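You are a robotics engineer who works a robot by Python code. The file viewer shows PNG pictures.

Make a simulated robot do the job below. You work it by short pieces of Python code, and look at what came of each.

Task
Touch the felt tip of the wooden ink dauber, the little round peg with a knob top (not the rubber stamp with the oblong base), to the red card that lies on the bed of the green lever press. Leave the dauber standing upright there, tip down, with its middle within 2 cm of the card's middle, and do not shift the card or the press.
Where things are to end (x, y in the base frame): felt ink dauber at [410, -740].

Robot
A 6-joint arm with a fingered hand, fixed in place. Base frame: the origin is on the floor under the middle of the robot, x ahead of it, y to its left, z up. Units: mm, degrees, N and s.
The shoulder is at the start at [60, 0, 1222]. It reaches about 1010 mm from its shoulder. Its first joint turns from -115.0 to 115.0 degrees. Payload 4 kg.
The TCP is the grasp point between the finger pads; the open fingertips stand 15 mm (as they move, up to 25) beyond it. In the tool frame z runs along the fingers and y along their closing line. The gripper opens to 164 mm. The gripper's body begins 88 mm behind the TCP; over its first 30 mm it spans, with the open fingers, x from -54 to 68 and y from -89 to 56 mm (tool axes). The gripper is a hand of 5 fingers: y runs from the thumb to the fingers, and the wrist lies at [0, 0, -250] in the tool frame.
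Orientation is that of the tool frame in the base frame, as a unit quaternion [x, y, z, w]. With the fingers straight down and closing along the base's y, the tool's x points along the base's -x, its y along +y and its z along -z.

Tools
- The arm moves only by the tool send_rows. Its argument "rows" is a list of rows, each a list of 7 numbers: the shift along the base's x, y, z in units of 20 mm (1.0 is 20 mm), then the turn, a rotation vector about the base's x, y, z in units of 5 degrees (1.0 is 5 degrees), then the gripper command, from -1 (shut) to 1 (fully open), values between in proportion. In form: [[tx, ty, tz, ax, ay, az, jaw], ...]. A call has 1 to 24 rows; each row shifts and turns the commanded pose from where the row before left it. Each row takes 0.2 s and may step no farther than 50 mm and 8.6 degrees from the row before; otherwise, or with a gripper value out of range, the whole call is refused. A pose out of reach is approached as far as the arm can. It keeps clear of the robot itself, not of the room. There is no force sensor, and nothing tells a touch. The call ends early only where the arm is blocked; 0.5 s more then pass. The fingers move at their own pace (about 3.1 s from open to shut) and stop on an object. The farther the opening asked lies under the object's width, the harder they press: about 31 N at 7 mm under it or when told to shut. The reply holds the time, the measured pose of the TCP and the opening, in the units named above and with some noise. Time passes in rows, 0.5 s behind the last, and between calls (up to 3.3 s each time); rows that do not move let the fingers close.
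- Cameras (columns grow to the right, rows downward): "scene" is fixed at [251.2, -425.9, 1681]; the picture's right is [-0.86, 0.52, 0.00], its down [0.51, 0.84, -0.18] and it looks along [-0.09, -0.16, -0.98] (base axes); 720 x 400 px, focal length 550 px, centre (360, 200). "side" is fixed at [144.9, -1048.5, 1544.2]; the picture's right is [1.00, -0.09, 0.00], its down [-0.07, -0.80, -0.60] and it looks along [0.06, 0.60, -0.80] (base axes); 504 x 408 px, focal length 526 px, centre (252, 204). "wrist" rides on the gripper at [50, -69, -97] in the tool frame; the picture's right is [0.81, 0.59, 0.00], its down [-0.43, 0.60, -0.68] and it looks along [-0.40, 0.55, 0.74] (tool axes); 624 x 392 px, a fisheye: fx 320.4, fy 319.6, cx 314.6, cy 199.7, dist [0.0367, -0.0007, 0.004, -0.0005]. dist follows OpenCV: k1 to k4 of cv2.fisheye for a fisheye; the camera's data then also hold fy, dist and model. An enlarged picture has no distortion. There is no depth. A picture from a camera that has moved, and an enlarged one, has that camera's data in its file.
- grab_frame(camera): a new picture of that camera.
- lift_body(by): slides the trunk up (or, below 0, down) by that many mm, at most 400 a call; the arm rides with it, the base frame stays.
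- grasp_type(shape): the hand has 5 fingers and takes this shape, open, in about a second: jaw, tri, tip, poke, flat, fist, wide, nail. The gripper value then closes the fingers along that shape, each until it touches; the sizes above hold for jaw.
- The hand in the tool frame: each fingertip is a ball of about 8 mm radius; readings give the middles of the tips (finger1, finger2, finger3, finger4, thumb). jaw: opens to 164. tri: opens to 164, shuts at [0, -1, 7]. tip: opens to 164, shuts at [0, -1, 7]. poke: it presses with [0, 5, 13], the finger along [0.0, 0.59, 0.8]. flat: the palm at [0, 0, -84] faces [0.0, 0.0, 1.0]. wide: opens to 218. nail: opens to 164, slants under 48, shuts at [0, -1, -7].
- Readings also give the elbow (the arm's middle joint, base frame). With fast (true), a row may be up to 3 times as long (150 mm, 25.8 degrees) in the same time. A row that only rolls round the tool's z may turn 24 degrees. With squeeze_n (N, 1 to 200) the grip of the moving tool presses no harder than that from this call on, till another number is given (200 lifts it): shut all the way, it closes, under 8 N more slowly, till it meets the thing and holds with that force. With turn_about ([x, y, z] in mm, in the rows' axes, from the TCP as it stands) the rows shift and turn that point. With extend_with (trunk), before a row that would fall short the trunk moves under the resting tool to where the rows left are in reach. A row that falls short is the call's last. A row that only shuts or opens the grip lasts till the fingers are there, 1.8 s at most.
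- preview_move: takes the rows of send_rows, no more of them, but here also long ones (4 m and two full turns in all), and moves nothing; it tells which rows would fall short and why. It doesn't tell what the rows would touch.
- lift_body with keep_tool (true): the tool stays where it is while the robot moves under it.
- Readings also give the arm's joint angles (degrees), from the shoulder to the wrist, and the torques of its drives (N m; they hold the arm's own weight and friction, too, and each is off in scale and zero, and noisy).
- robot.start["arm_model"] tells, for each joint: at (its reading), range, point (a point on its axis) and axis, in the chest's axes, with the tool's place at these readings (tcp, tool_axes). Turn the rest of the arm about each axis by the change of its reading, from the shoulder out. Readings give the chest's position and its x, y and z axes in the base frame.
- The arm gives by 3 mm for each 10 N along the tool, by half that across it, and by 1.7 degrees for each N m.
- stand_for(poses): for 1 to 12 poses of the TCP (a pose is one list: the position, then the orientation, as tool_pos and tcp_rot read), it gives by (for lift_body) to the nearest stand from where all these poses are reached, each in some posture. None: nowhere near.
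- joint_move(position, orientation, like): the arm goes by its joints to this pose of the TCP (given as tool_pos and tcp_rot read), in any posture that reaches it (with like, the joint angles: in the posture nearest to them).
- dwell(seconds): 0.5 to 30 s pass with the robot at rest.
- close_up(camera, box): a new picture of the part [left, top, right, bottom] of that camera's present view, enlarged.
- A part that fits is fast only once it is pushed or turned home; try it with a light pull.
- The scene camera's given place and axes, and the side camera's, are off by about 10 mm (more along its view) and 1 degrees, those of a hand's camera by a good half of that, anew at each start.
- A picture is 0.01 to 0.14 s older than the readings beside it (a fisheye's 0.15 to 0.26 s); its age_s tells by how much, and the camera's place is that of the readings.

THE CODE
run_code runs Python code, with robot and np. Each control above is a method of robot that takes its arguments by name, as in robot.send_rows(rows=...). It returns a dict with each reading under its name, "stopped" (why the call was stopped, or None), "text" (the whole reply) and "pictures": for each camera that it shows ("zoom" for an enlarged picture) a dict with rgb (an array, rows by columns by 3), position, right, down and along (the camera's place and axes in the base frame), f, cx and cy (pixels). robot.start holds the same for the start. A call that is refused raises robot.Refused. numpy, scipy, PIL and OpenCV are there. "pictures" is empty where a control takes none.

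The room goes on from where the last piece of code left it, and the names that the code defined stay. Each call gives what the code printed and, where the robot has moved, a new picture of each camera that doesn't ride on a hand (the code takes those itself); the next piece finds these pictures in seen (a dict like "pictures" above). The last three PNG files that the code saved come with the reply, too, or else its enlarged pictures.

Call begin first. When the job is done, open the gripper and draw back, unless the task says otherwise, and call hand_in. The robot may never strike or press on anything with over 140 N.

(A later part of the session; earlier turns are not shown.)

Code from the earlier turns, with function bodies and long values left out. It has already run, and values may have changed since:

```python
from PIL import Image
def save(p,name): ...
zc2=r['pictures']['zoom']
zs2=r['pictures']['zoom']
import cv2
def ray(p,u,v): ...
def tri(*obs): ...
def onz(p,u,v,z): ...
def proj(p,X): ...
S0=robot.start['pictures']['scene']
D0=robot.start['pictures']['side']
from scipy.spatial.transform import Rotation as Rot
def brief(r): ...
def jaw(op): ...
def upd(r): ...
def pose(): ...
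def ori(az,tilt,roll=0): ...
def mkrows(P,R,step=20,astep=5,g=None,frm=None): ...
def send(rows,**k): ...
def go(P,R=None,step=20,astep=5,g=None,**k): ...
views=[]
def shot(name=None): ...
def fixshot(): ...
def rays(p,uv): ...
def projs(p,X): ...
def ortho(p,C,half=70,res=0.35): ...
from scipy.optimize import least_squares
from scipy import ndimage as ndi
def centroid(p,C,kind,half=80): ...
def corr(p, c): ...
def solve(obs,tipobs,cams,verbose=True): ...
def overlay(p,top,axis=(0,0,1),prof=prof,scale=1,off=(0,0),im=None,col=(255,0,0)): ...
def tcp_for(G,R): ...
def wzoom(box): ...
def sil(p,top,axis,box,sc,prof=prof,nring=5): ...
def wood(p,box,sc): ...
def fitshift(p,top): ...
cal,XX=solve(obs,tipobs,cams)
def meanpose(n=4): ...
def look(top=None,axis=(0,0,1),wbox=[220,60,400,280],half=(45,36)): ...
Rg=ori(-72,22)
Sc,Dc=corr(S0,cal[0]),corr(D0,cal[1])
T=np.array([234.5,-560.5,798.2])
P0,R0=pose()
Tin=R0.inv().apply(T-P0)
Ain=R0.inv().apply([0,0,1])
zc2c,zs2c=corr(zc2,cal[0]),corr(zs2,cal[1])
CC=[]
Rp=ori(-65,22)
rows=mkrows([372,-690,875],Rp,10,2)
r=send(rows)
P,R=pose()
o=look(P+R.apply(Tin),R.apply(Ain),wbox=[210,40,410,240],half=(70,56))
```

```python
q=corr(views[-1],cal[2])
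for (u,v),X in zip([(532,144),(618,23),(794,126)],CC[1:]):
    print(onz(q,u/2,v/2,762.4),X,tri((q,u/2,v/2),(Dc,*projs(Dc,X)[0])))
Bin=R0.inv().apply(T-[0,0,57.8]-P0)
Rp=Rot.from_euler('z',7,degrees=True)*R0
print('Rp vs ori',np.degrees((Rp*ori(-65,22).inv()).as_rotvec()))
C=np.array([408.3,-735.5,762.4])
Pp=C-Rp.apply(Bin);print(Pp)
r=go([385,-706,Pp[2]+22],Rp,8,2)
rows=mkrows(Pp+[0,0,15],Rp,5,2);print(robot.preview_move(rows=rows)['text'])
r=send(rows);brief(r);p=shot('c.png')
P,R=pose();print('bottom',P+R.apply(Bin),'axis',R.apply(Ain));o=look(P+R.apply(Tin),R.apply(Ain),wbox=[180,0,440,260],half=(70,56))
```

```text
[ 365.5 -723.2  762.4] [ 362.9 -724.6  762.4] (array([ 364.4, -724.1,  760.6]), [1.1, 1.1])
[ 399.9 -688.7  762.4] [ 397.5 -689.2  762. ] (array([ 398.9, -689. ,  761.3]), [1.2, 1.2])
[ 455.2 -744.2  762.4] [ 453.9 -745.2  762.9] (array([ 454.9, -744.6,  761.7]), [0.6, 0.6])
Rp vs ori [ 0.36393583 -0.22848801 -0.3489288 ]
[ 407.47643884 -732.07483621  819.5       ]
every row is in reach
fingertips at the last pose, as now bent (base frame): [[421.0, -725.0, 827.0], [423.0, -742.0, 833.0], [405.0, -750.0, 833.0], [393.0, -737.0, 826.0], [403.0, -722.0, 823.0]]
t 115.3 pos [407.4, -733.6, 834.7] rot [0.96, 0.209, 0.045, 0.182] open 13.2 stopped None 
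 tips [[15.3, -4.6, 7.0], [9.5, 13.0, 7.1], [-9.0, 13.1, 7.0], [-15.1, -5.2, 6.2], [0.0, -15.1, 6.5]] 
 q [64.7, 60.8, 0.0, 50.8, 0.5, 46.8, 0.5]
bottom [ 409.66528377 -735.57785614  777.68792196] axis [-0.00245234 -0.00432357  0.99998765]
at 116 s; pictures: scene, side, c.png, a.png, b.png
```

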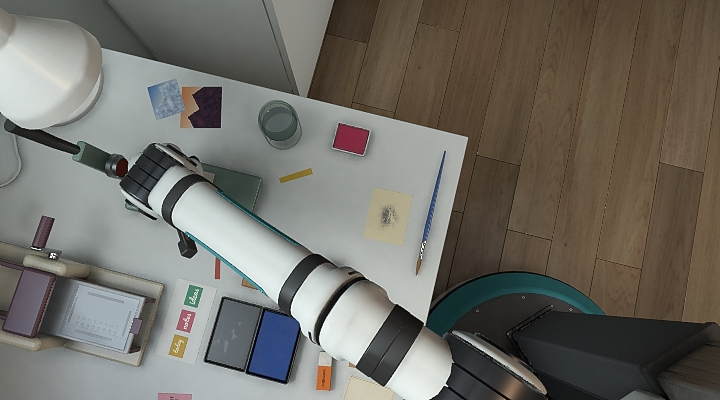

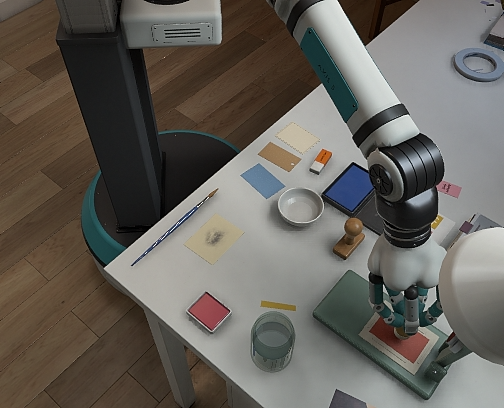

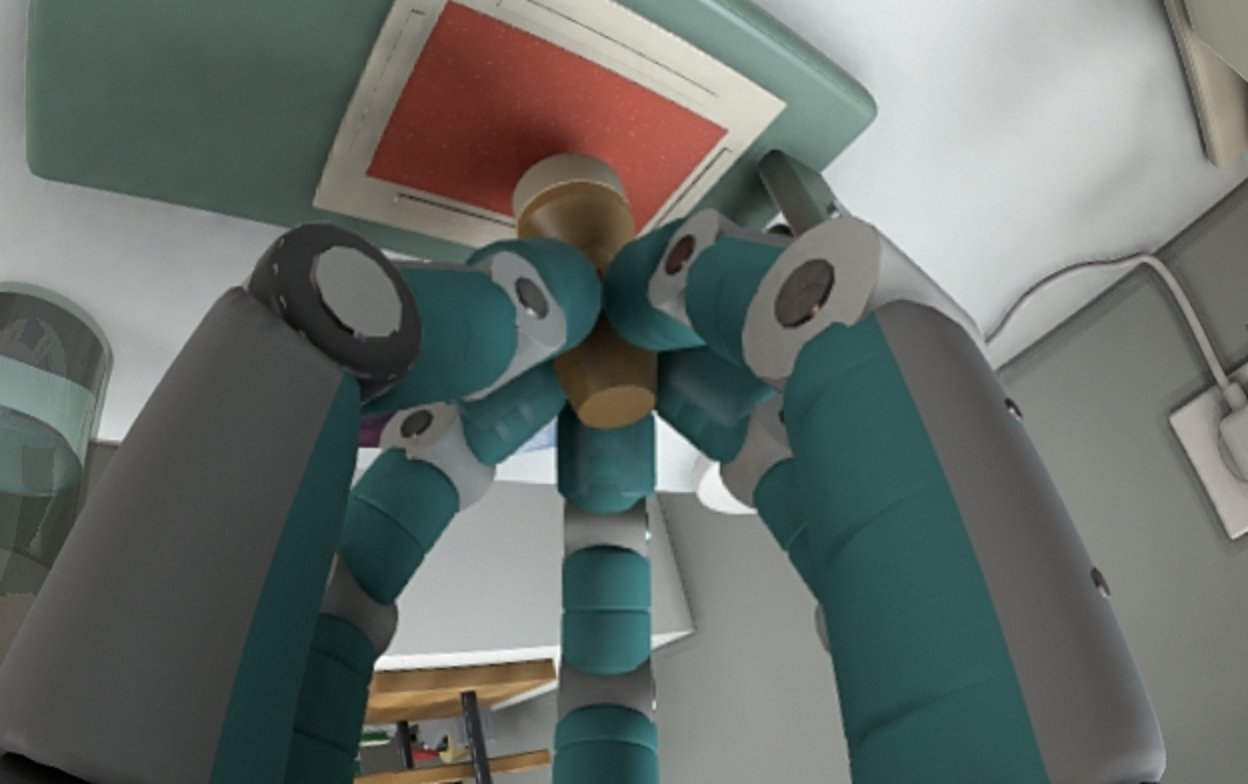

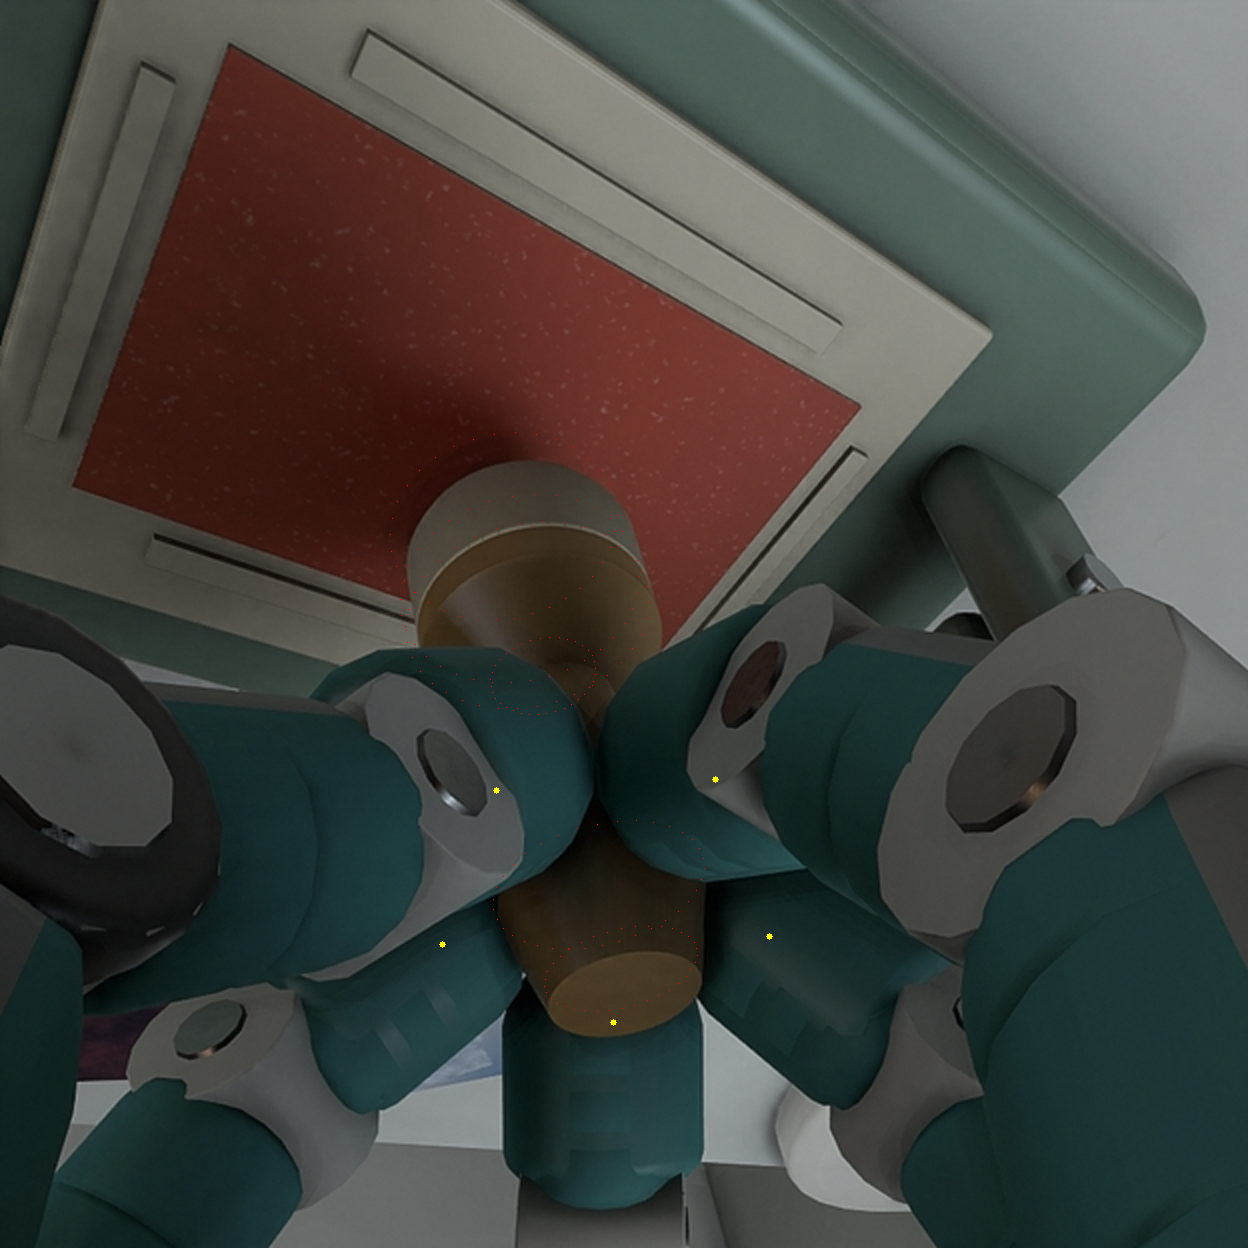

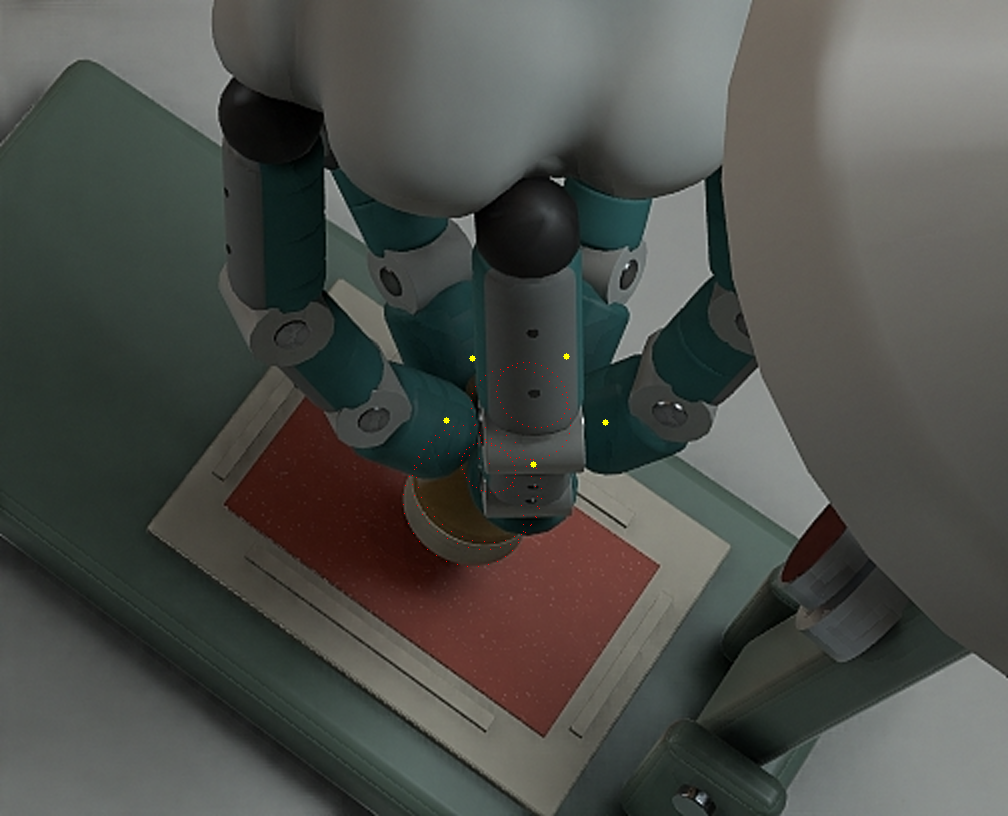

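```python
def gz():
    robot.dwell(seconds=0.5);z=wzoom([220,20,380,230]);return z['rgb'].astype(np.uint8)
def shift(a,b,box):
    ga,gb=[cv2.cvtColor(x,cv2.COLOR_RGB2GRAY).astype(np.float32) for x in (a,b)]
    l,t,r_,bo=box;m=25
    res=cv2.matchTemplate(gb[max(t-m,0):bo+m,max(l-m,0):r_+m],ga[t:bo,l:r_],cv2.TM_CCOEFF_NORMED)
    y,x=np.unravel_index(res.argmax(),res.shape)
    def sub(v,i): return i+(0.5*(v[i-1]-v[i+1])/(v[i-1]-2*v[i]+v[i+1]) if 0<i<len(v)-1 else 0)
    return round(sub(res[y],x)-min(m,l),2),round(sub(res[:,x],y)-min(m,t),2),round(float(res.max()),2)
r=send([[-0.3/20,0,-2.75/20,0,0,0,-1]]*4);brief(r)
seq=[gz()]
r=send([[0,0,-1.5/20,0,0,0,-1]]);print(r['tool_pos'],r['joint torques']);seq.append(gz())
print(seq[0].shape)
Image.fromarray(np.hstack(seq)).save('a.png')
```

```text
t 117.3 pos [406.6, -732.5, 822.6] rot [0.96, 0.209, 0.045, 0.182] open 13.7 stopped None 
 tips [[13.9, -4.9, 6.4], [9.5, 13.0, 7.1], [-9.1, 13.0, 7.5], [-15.1, -5.2, 6.2], [0.0, -15.1, 6.5]] 
 q [64.8, 61.4, 0.0, 51.1, 0.5, 45.7, 0.5]
[405.7, -733.0, 821.4] [1.74, -27.65, -1.44, -9.24, -0.23, -0.06, 0.09]
(624, 624, 3)
at 119 s; pictures: scene, side, a.png
```

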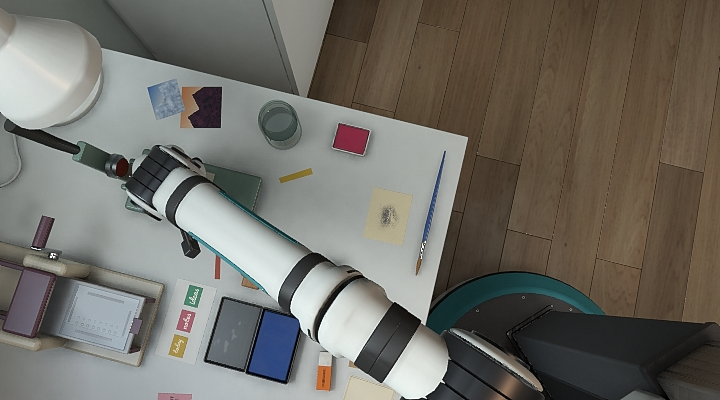

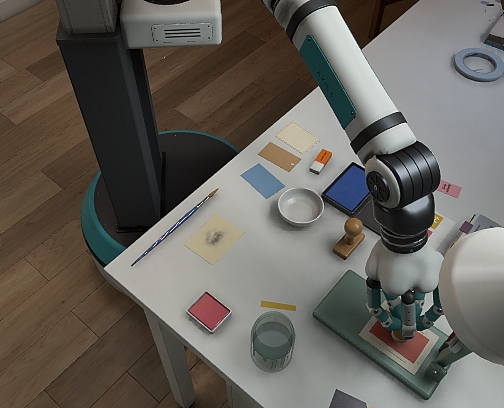

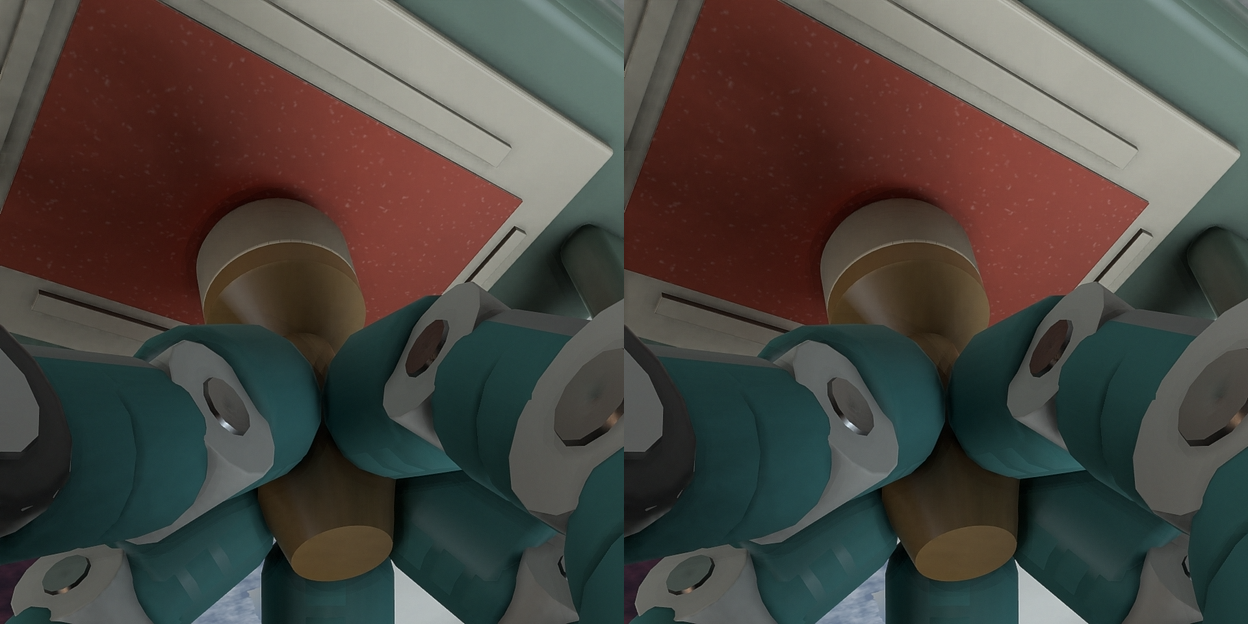

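```python
def hp(a):
    f=a.astype(np.float32);return np.clip(128+4*(f-cv2.GaussianBlur(f,(0,0),5)),0,255).astype(np.uint8)
def rep(a,b):
    return shift(hp(a),hp(b),(230,110,340,180)),shift(hp(a),hp(b),(225,225,335,262)),shift(hp(a),hp(b),(300,520,385,585))
print('card, dauber base, dauber top',rep(seq[0],seq[1]))
for i in range(5):
    r=send([[0,0,-0.8/20,0,0,0,-1]]);seq.append(gz());c,b,t=rep(seq[-2],seq[-1])
    print(r['tool_pos'],r['joint torques'][1:6:2],c,b,t)
    if c[1]-b[1]<0.9: break
Image.fromarray(np.hstack([seq[1],seq[-1]])).save('a.png')
```

```text
card, dauber base, dauber top ((np.float64(0.95), np.float64(2.1), 0.81), (np.float64(-0.01), np.float64(-0.0), 0.99), (np.float64(-0.02), np.float64(0.0), 0.98))
[406.8, -732.9, 820.9] [-28.11, -8.97, -0.22] (np.float64(6.24), np.float64(7.2), 0.79) (np.float64(0.02), np.float64(0.01), 0.99) (np.float64(0.0), np.float64(0.0), 0.98)
[406.9, -733.4, 820.7] [-27.59, -9.25, -0.04] (np.float64(0.4), np.float64(-1.51), 0.74) (np.float64(-0.64), np.float64(-0.12), 0.94) (np.float64(1.18), np.float64(-0.12), 0.94)
at 121 s; pictures: scene, side, a.png
```

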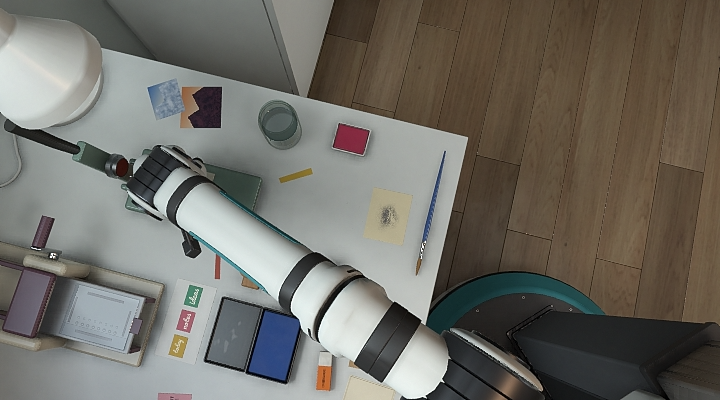

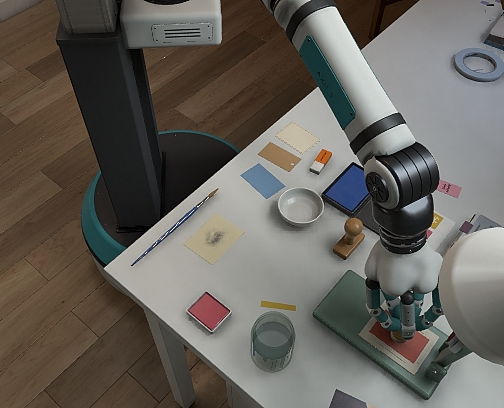

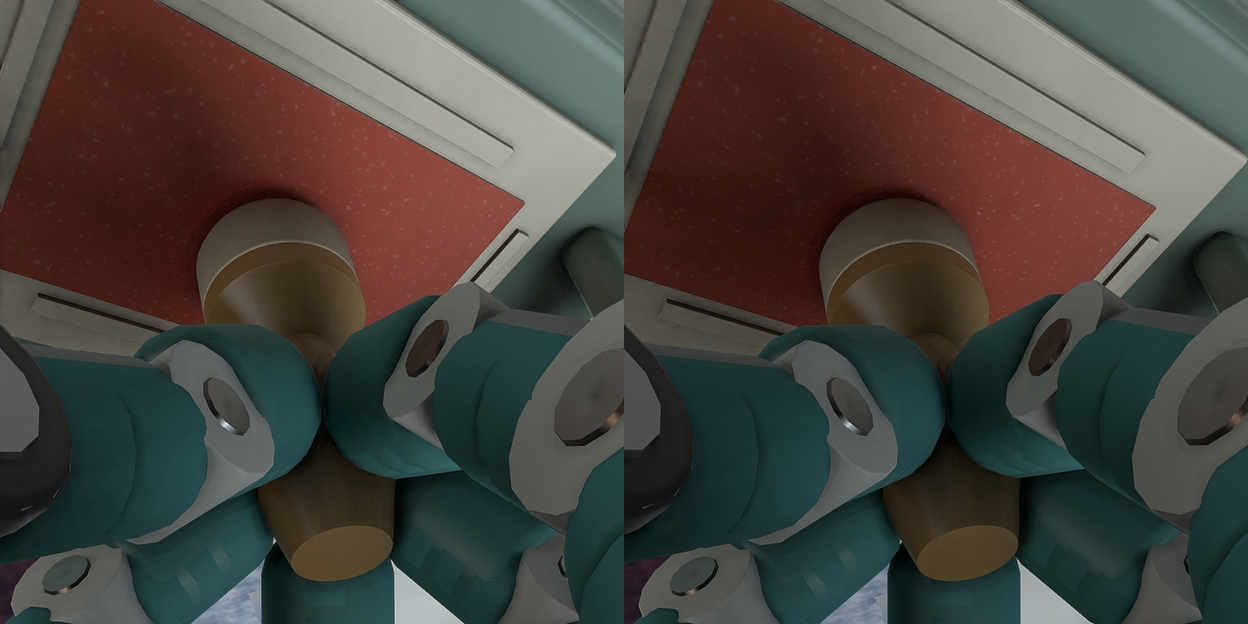

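```python
r=send([[0,0,-0.8/20,0,0,0,-1]]);seq.append(gz());print(r['tool_pos'],r['joint torques'][1:6:2],rep(seq[-2],seq[-1]),r['fingertips'])
P,R=pose();print('bottom',P+R.apply(Bin));o=look(None,wbox=[220,30,360,150],half=(45,36))
```

```text
[406.8, -732.7, 819.2] [-27.83, -8.7, -0.2] ((np.float64(-1.07), np.float64(6.76), 0.79), (np.float64(1.86), np.float64(0.27), 0.9), (np.float64(-1.38), np.float64(-1.08), 0.88)) [[13.9, -4.9, 6.4], [9.5, 13.0, 7.1], [-9.1, 13.0, 7.5], [-15.4, -4.6, 6.3], [-0.5, -14.8, 7.4]]
bottom [ 407.76528377 -735.87785614  762.08792196]
at 122 s; pictures: scene, side, a.png, b.png
```

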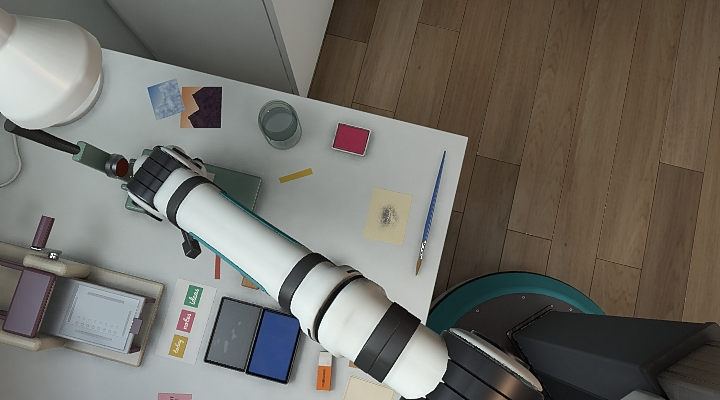

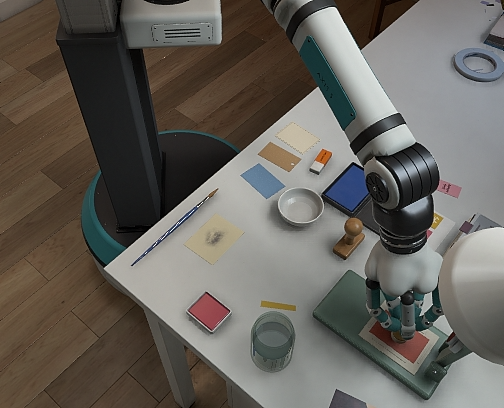

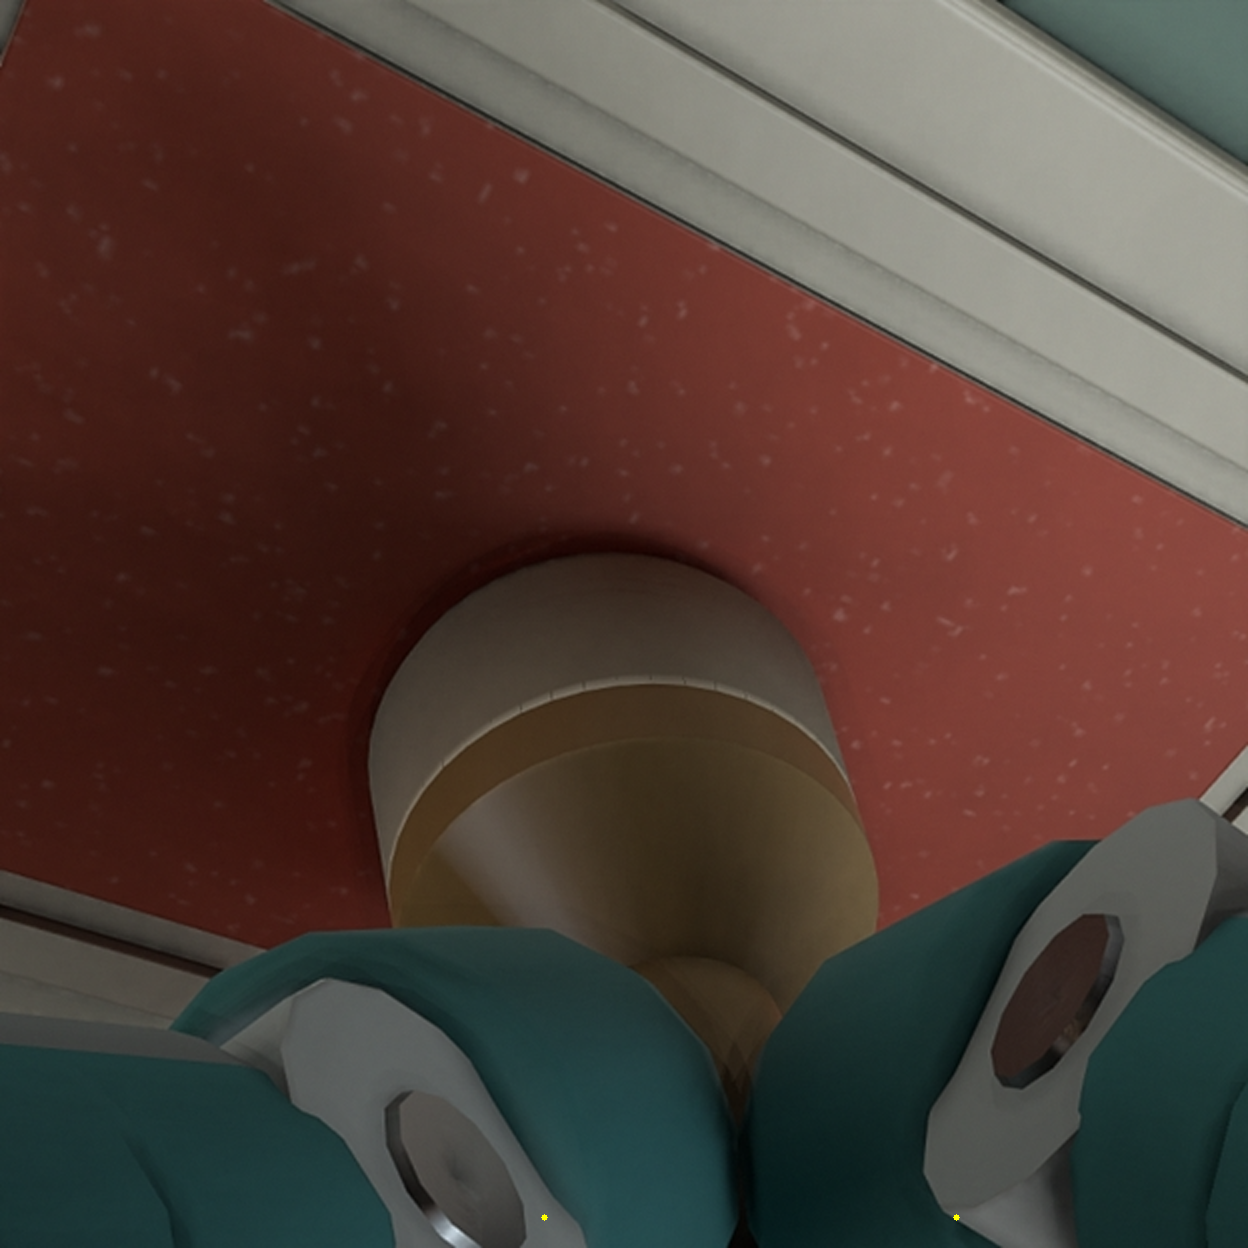

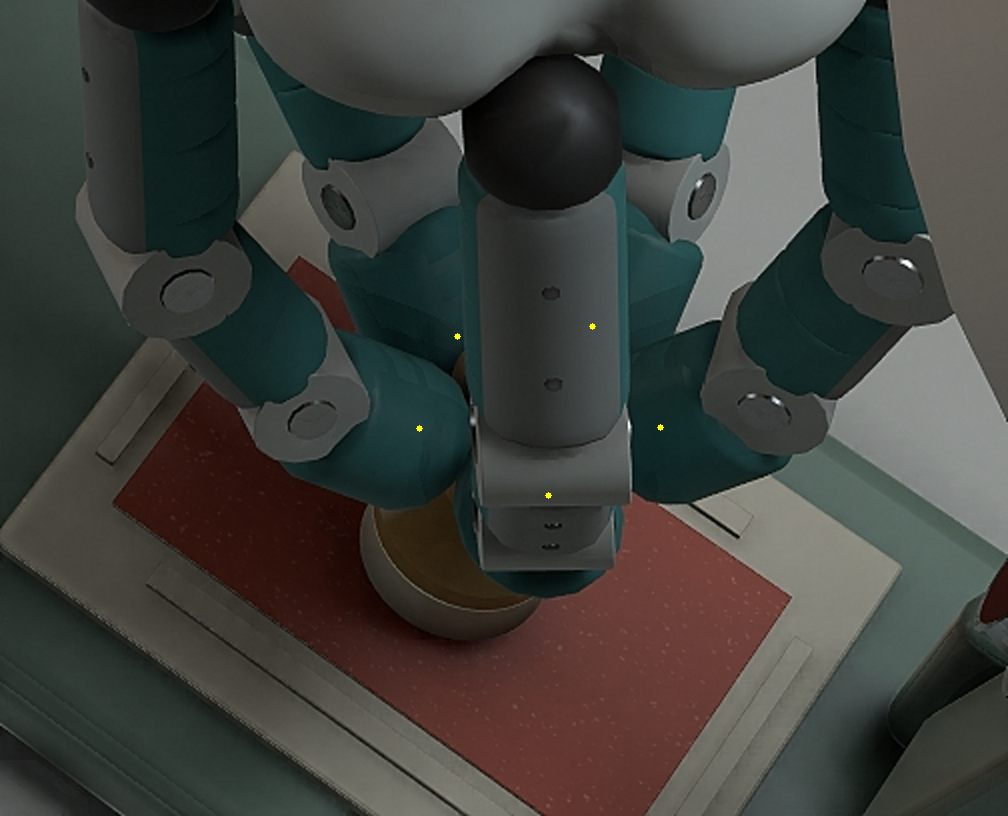

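```python
seq.append(gz());print('at rest',rep(seq[-2],seq[-1]))
for i in range(3):
    r=send([[0,0,-0.7/20,0,0,0,-1]]);seq.append(gz());c,b,t=rep(seq[-2],seq[-1])
    print(r['tool_pos'],r['joint torques'][1:6:2],np.array([c,b,t]).tolist())
    if abs(c[1]-b[1])<0.9 and abs(c[0]-b[0])<0.9: break
Image.fromarray(np.hstack([seq[4],seq[-1]])).save('a.png')
```

```text
at rest ((np.float64(0.04), np.float64(0.02), 0.89), (np.float64(-0.0), np.float64(-0.0), 0.99), (np.float64(-0.01), np.float64(-0.0), 0.98))
[406.9, -732.8, 819.1] [-27.23, -9.02, -0.03] [[0.37, -1.53, 0.76], [0.0, 0.0, 0.99], [0.0, 0.0, 0.98]]
[407.4, -732.7, 817.6] [-28.03, -8.66, -0.19] [[-1.31, 5.59, 0.75], [-0.21, -0.88, 0.96], [0.33, 0.92, 0.9]]
[407.4, -733.2, 817.4] [-27.46, -9.52, -0.05] [[2.26, 1.11, 0.85], [-0.09, 0.72, 0.92], [0.6, 0.28, 0.91]]
at 125 s; pictures: scene, side, a.png
```

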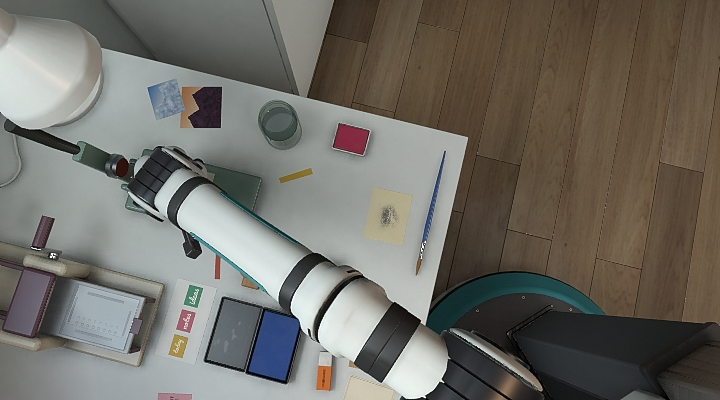

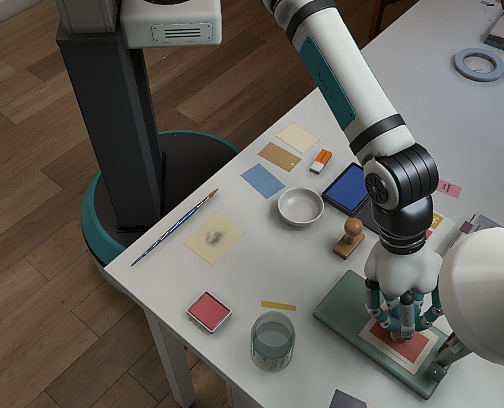

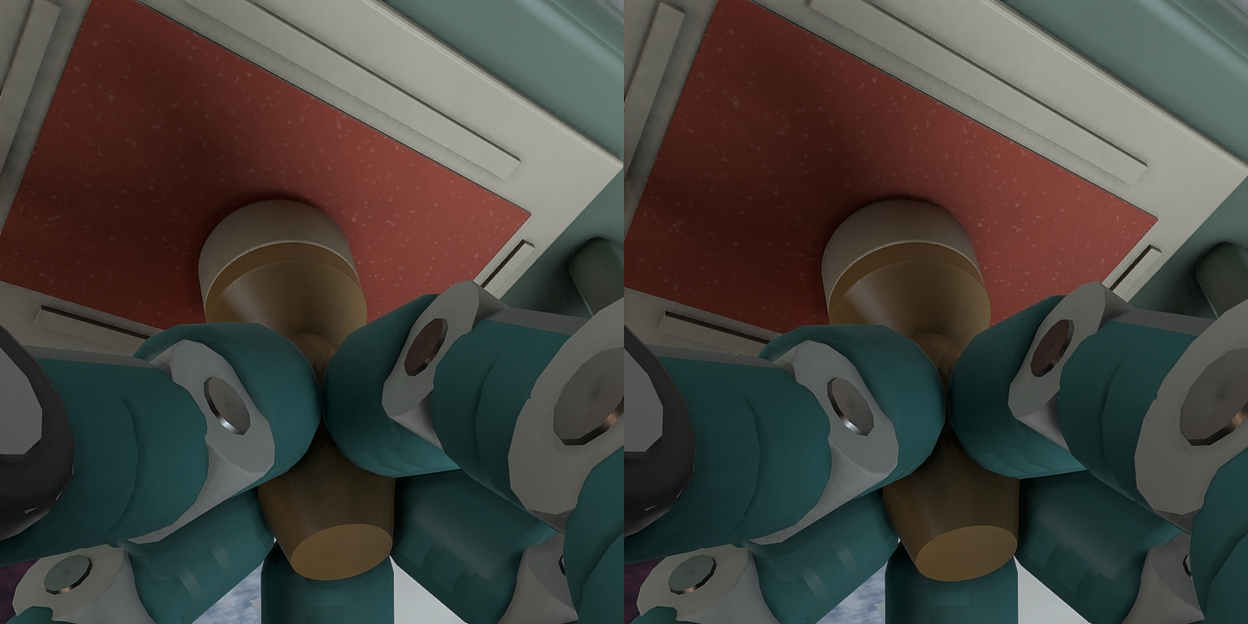

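```python
def both():
    o=look(None,wbox=[170,0,400,200],half=(42,34))
    ims=[ortho(o[k],[408.4,-735,762.4],52,0.15)[0] for k in ('wz','s')]
    ims=[np.clip(255*(im/255.)**0.6,0,255).astype(np.uint8) for im in ims]
    return o,ims
o,ims=both();print(ims[0].shape)
import os
os.remove('a.png');os.remove('b.png')
Image.fromarray(np.hstack(ims)).save('c.png')
```

```text
(693, 693, 3)
at 125 s; pictures: c.png
```

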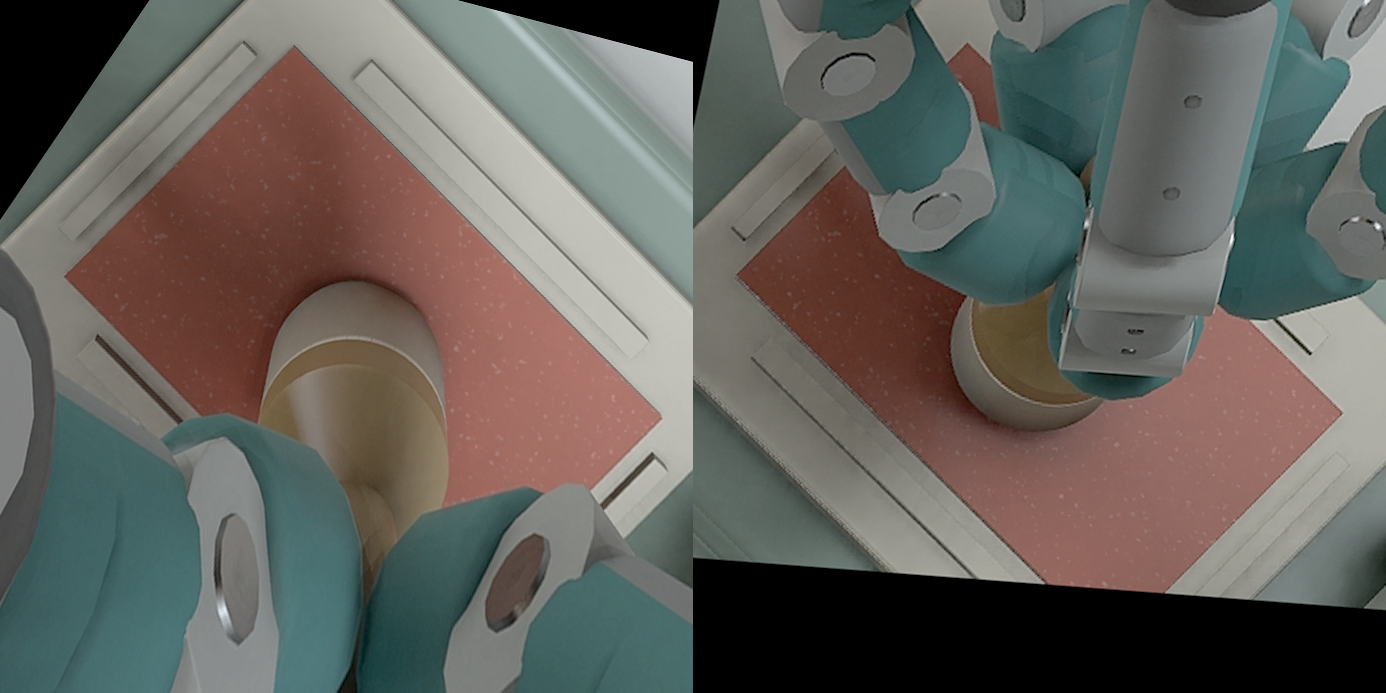

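```python
def corners3(im,guess):
    f=im.astype(float);red=(f[...,0]-f[...,1])/(f.sum(2)+1)
    red=cv2.GaussianBlur(red,(0,0),1);A,B,Cc=[np.array(g,float) for g in guess]
    def line(p,q,ts):
        d=(q-p)/np.linalg.norm(q-p);n=np.array([-d[1],d[0]]);pts=[]
        for t in ts:
            c=p+t*(q-p);s=np.arange(-14,14.1,.25);v=ndi.map_coordinates(red,[c[1]+s*n[1],c[0]+s*n[0]],order=1)
            pts.append(c+s[np.abs(np.gradient(v)).argmax()]*n)
        return cv2.fitLine(np.array(pts,np.float32),cv2.DIST_HUBER,0,.01,.01).ravel()
    def X(l,m):
        t=np.linalg.solve(np.c_[l[:2],-m[:2]],m[2:]-l[2:]);return l[2:]+t[0]*l[:2]
    D=B+Cc-A
    l1=line(A,B,np.linspace(.62,.92,15));l2=line(A,Cc,np.linspace(.82,.95,15));
    return red,line,X,(A,B,Cc,D)
def measure(ims):
    out=[]
    for im,guess,sgn in [(ims[0],[(294,45),(65,275),(662,417)],-1),(ims[1],[(275,42),(44,274),(650,413)],1)]:
        red,line,X,(A,B,Cc,D)=corners3(im,guess)
        Bc=X(line(B,A,np.linspace(.06,.4,20)),line(B,D,np.linspace(.05,.28,20)))
        Ccc=X(line(Cc,A,np.linspace(.05,.22,20)),line(Cc,D,np.linspace(.06,.28,20)))
        m=(Bc+Ccc)/2;sc=np.linalg.norm(Ccc-Bc)/621.7;pts=[]
        c0=np.array([354,360.]) if sgn<0 else np.array([345,350.])
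        for a in np.radians(np.linspace(-55,55,45) if sgn<0 else np.linspace(-50,30,45)):
            d=np.array([np.sin(a),sgn*np.cos(a)]);s=np.arange(64,100,.25)
            v=ndi.map_coordinates(red,[c0[1]+s*d[1],c0[0]+s*d[0]],order=1);pts.append(c0+s[np.gradient(v).argmax()]*d)
        pts=(np.array(pts)-m)/sc*0.15
        f=least_squares(lambda x:np.linalg.norm(pts-x[:2],axis=1)-x[2],[0,0,12],loss='soft_l1',f_scale=.1).x
        out.append((f,sc))
    (a,sa),(b,sb)=out
    print('wrist',a.round(2),round(sa,4),'side',b.round(2),round(sb,4),'span',round((b[1]+b[2])-(a[1]-a[2]),2))
measure(ims)
for i in range(2):
    r=send([[0,0,-0.8/20,0,0,0,-1]]);seq.append(gz());print(r['tool_pos'],r['joint torques'][1:6:2],np.array(rep(seq[-2],seq[-1])).tolist())
    o,ims=both();measure(ims)
os.remove('a.png');os.remove('b.png')
Image.fromarray(np.hstack(ims)).save('c.png')
```

```text
wrist [-1.35  1.98 12.01] 0.9885 side [-0.82 -0.37 13.27] 1.0012 span 22.92
[406.9, -732.4, 818.6] [-26.62, -8.9, -0.01] [[1.78, -0.14, 0.83], [-0.46, -1.0, 0.96], [0.42, 0.37, 0.88]]
wrist [-1.63  1.71 12.03] 0.9894 side [-0.78 -0.82 13.77] 1.001 span 23.27
[407.0, -732.7, 818.5] [-25.38, -8.14, 0.15] [[-1.25, -1.13, 0.82], [-1.34, -0.3, 0.92], [1.1, 0.14, 0.92]]
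wrist [-1.63  1.99 12.19] 0.9849 side [-0.91 -0.47 13.57] 1.0016 span 23.31
at 127 s; pictures: scene, side, c.png
```

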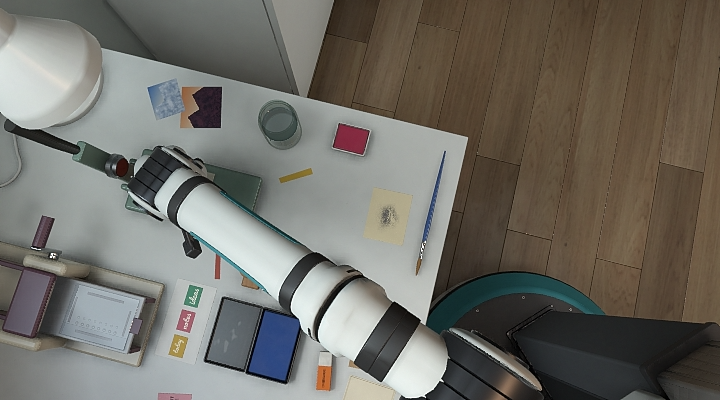

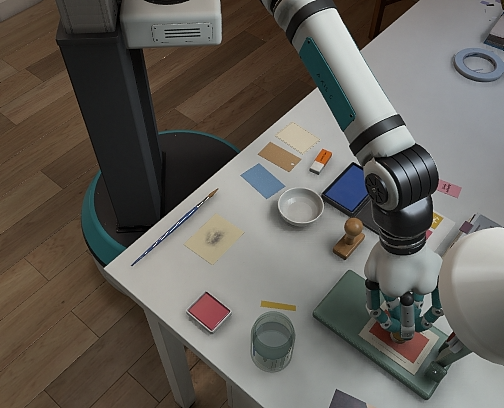

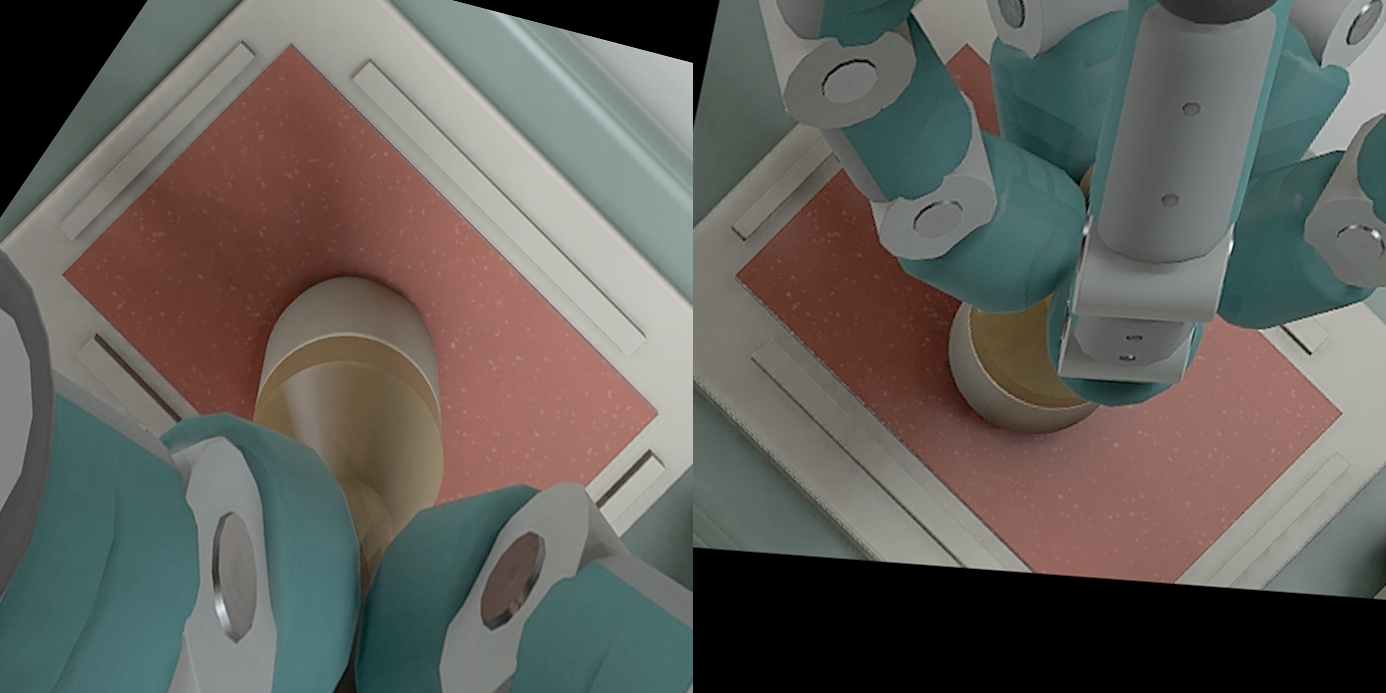

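```python
r=send([[0,0,0.5/20,0,0,0,-1]])
for op in [18,24,32,42]:
    r=send([[0,0,0,0,0,0,jaw(op)]]*2);print(r['opening'],r['tool_pos'])
o=look(None,wbox=[190,20,410,240],half=(60,48))
```

```text
17.8 [406.2, -732.9, 816.9]
23.2 [406.4, -732.9, 817.2]
30.9 [406.4, -732.9, 817.2]
41.1 [406.4, -732.9, 817.2]
at 131 s; pictures: scene, side, a.png, b.png
```

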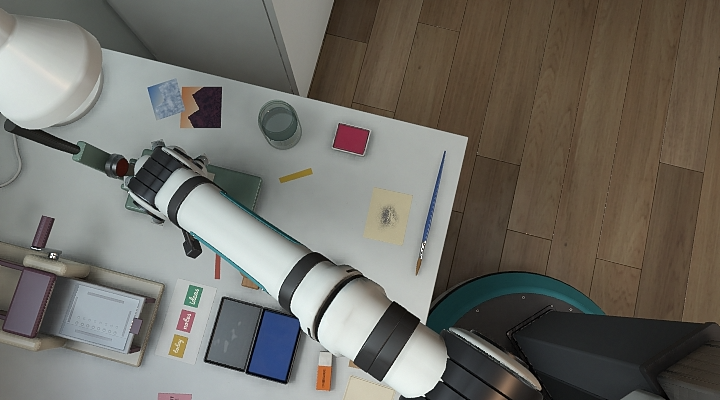

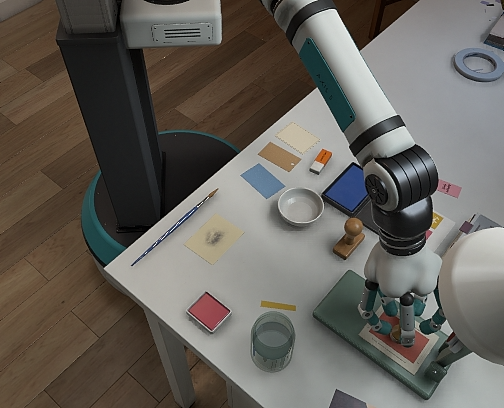

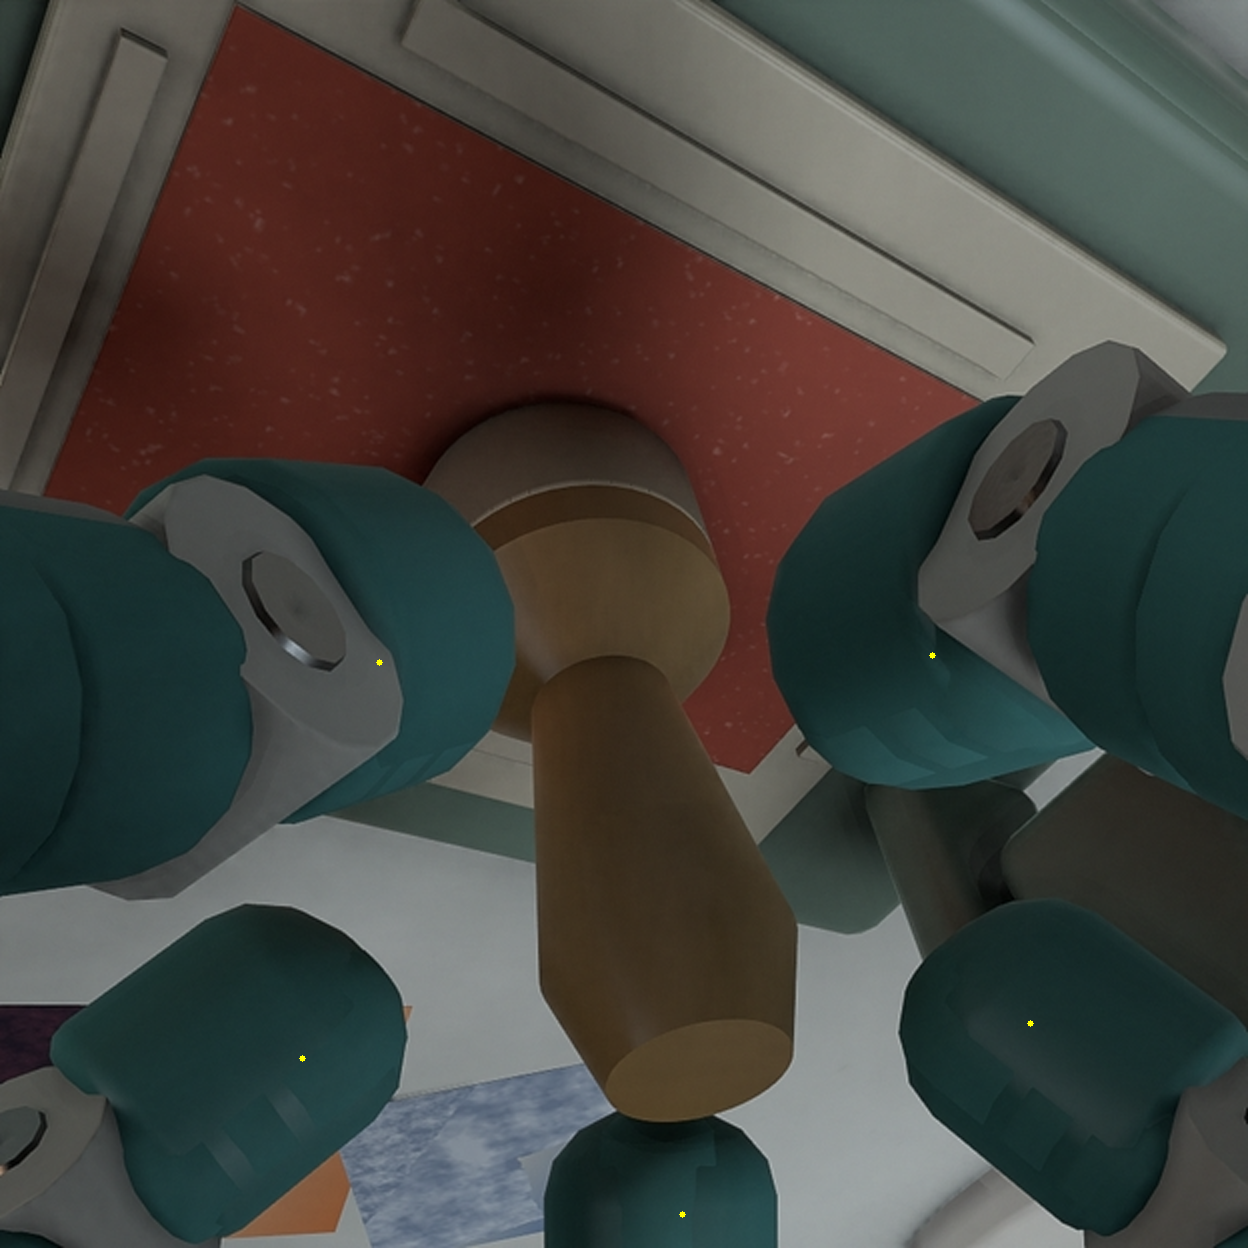

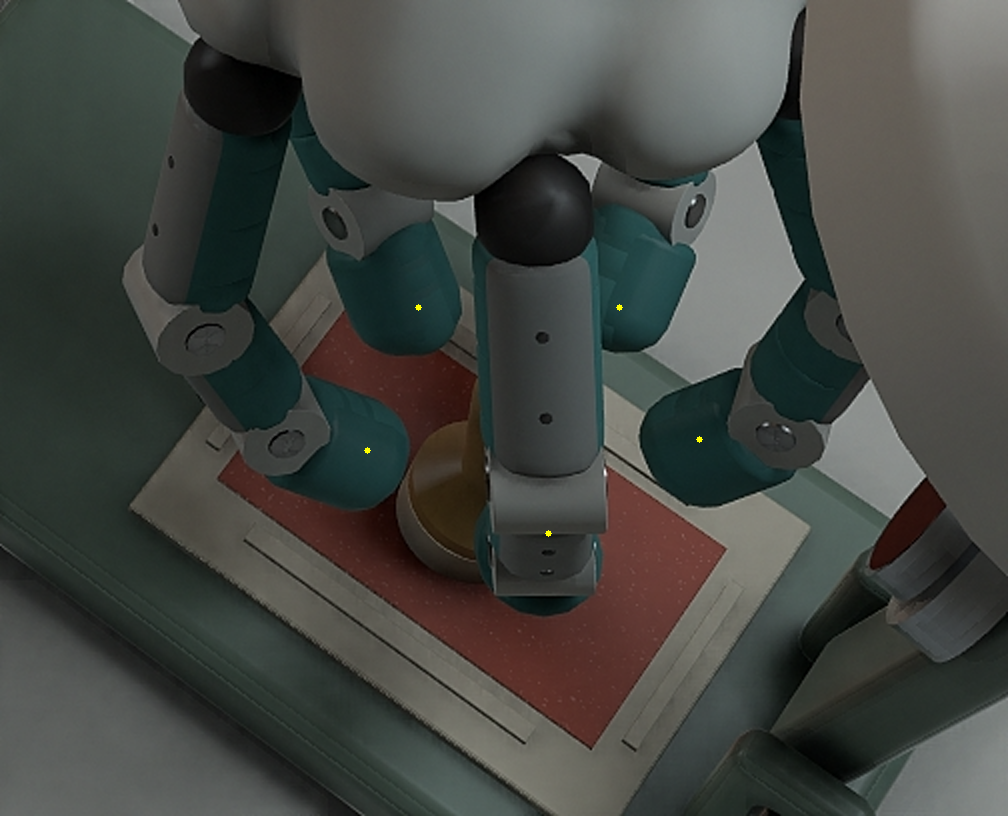

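```python
P,R=pose()
r=go(P+[0,0,32],R,4)
r=go(P+[-12,20,75],R,8)
r=go([300,-570,950],ori(-68,15),15,3);brief(r)
r=go([130,-480,980],ori(-80,5),20,3)
r=send([[0,0,0,0,0,0,1]]*2,squeeze_n=200);r=upd(robot.dwell(seconds=3));brief(r)
e1=robot.close_up(camera='scene',box=[110,145,272,235])['pictures']['zoom']
e2=robot.close_up(camera='side',box=[350,280,476,382])['pictures']['zoom']
save(e1,'a.png');save(e2,'b.png')
sc=robot.grab_frame(camera='scene')['pictures']['scene'];sd=robot.grab_frame(camera='side')['pictures']['side']
d1=np.abs(sc['rgb'].astype(float)-S0['rgb']).sum(2);d2=np.abs(sd['rgb'].astype(float)-D0['rgb']).sum(2)
Image.fromarray(np.clip(np.hstack([d1,d2[:400]])*2,0,255).astype(np.uint8)).save('c.png')
```

```text
t 138.4 pos [299.3, -569.9, 949.5] rot [0.973, 0.191, 0.025, 0.129] open 41.1 stopped None 
 tips [[27.8, -9.0, 7.2], [17.7, 22.3, 6.9], [-16.6, 23.4, 6.5], [-29.0, -8.8, 6.4], [-0.3, -29.7, 6.7]] 
 q [67.0, 23.7, 0.0, 94.7, -0.4, 46.5, 1.1]
t 146.9 pos [130.4, -479.7, 978.3] rot [0.995, 0.085, 0.006, 0.043] open 164.1 stopped None 
 tips [[85.7, -29.0, 7.6], [53.0, 73.3, 6.2], [-52.9, 73.0, 7.3], [-85.5, -28.3, 6.7], [-0.3, -89.9, 6.6]] 
 q [81.7, 8.1, 0.0, 110.2, 0.4, 56.8, -1.7]
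at 147 s; pictures: scene, side, a.png, b.png, c.png
```

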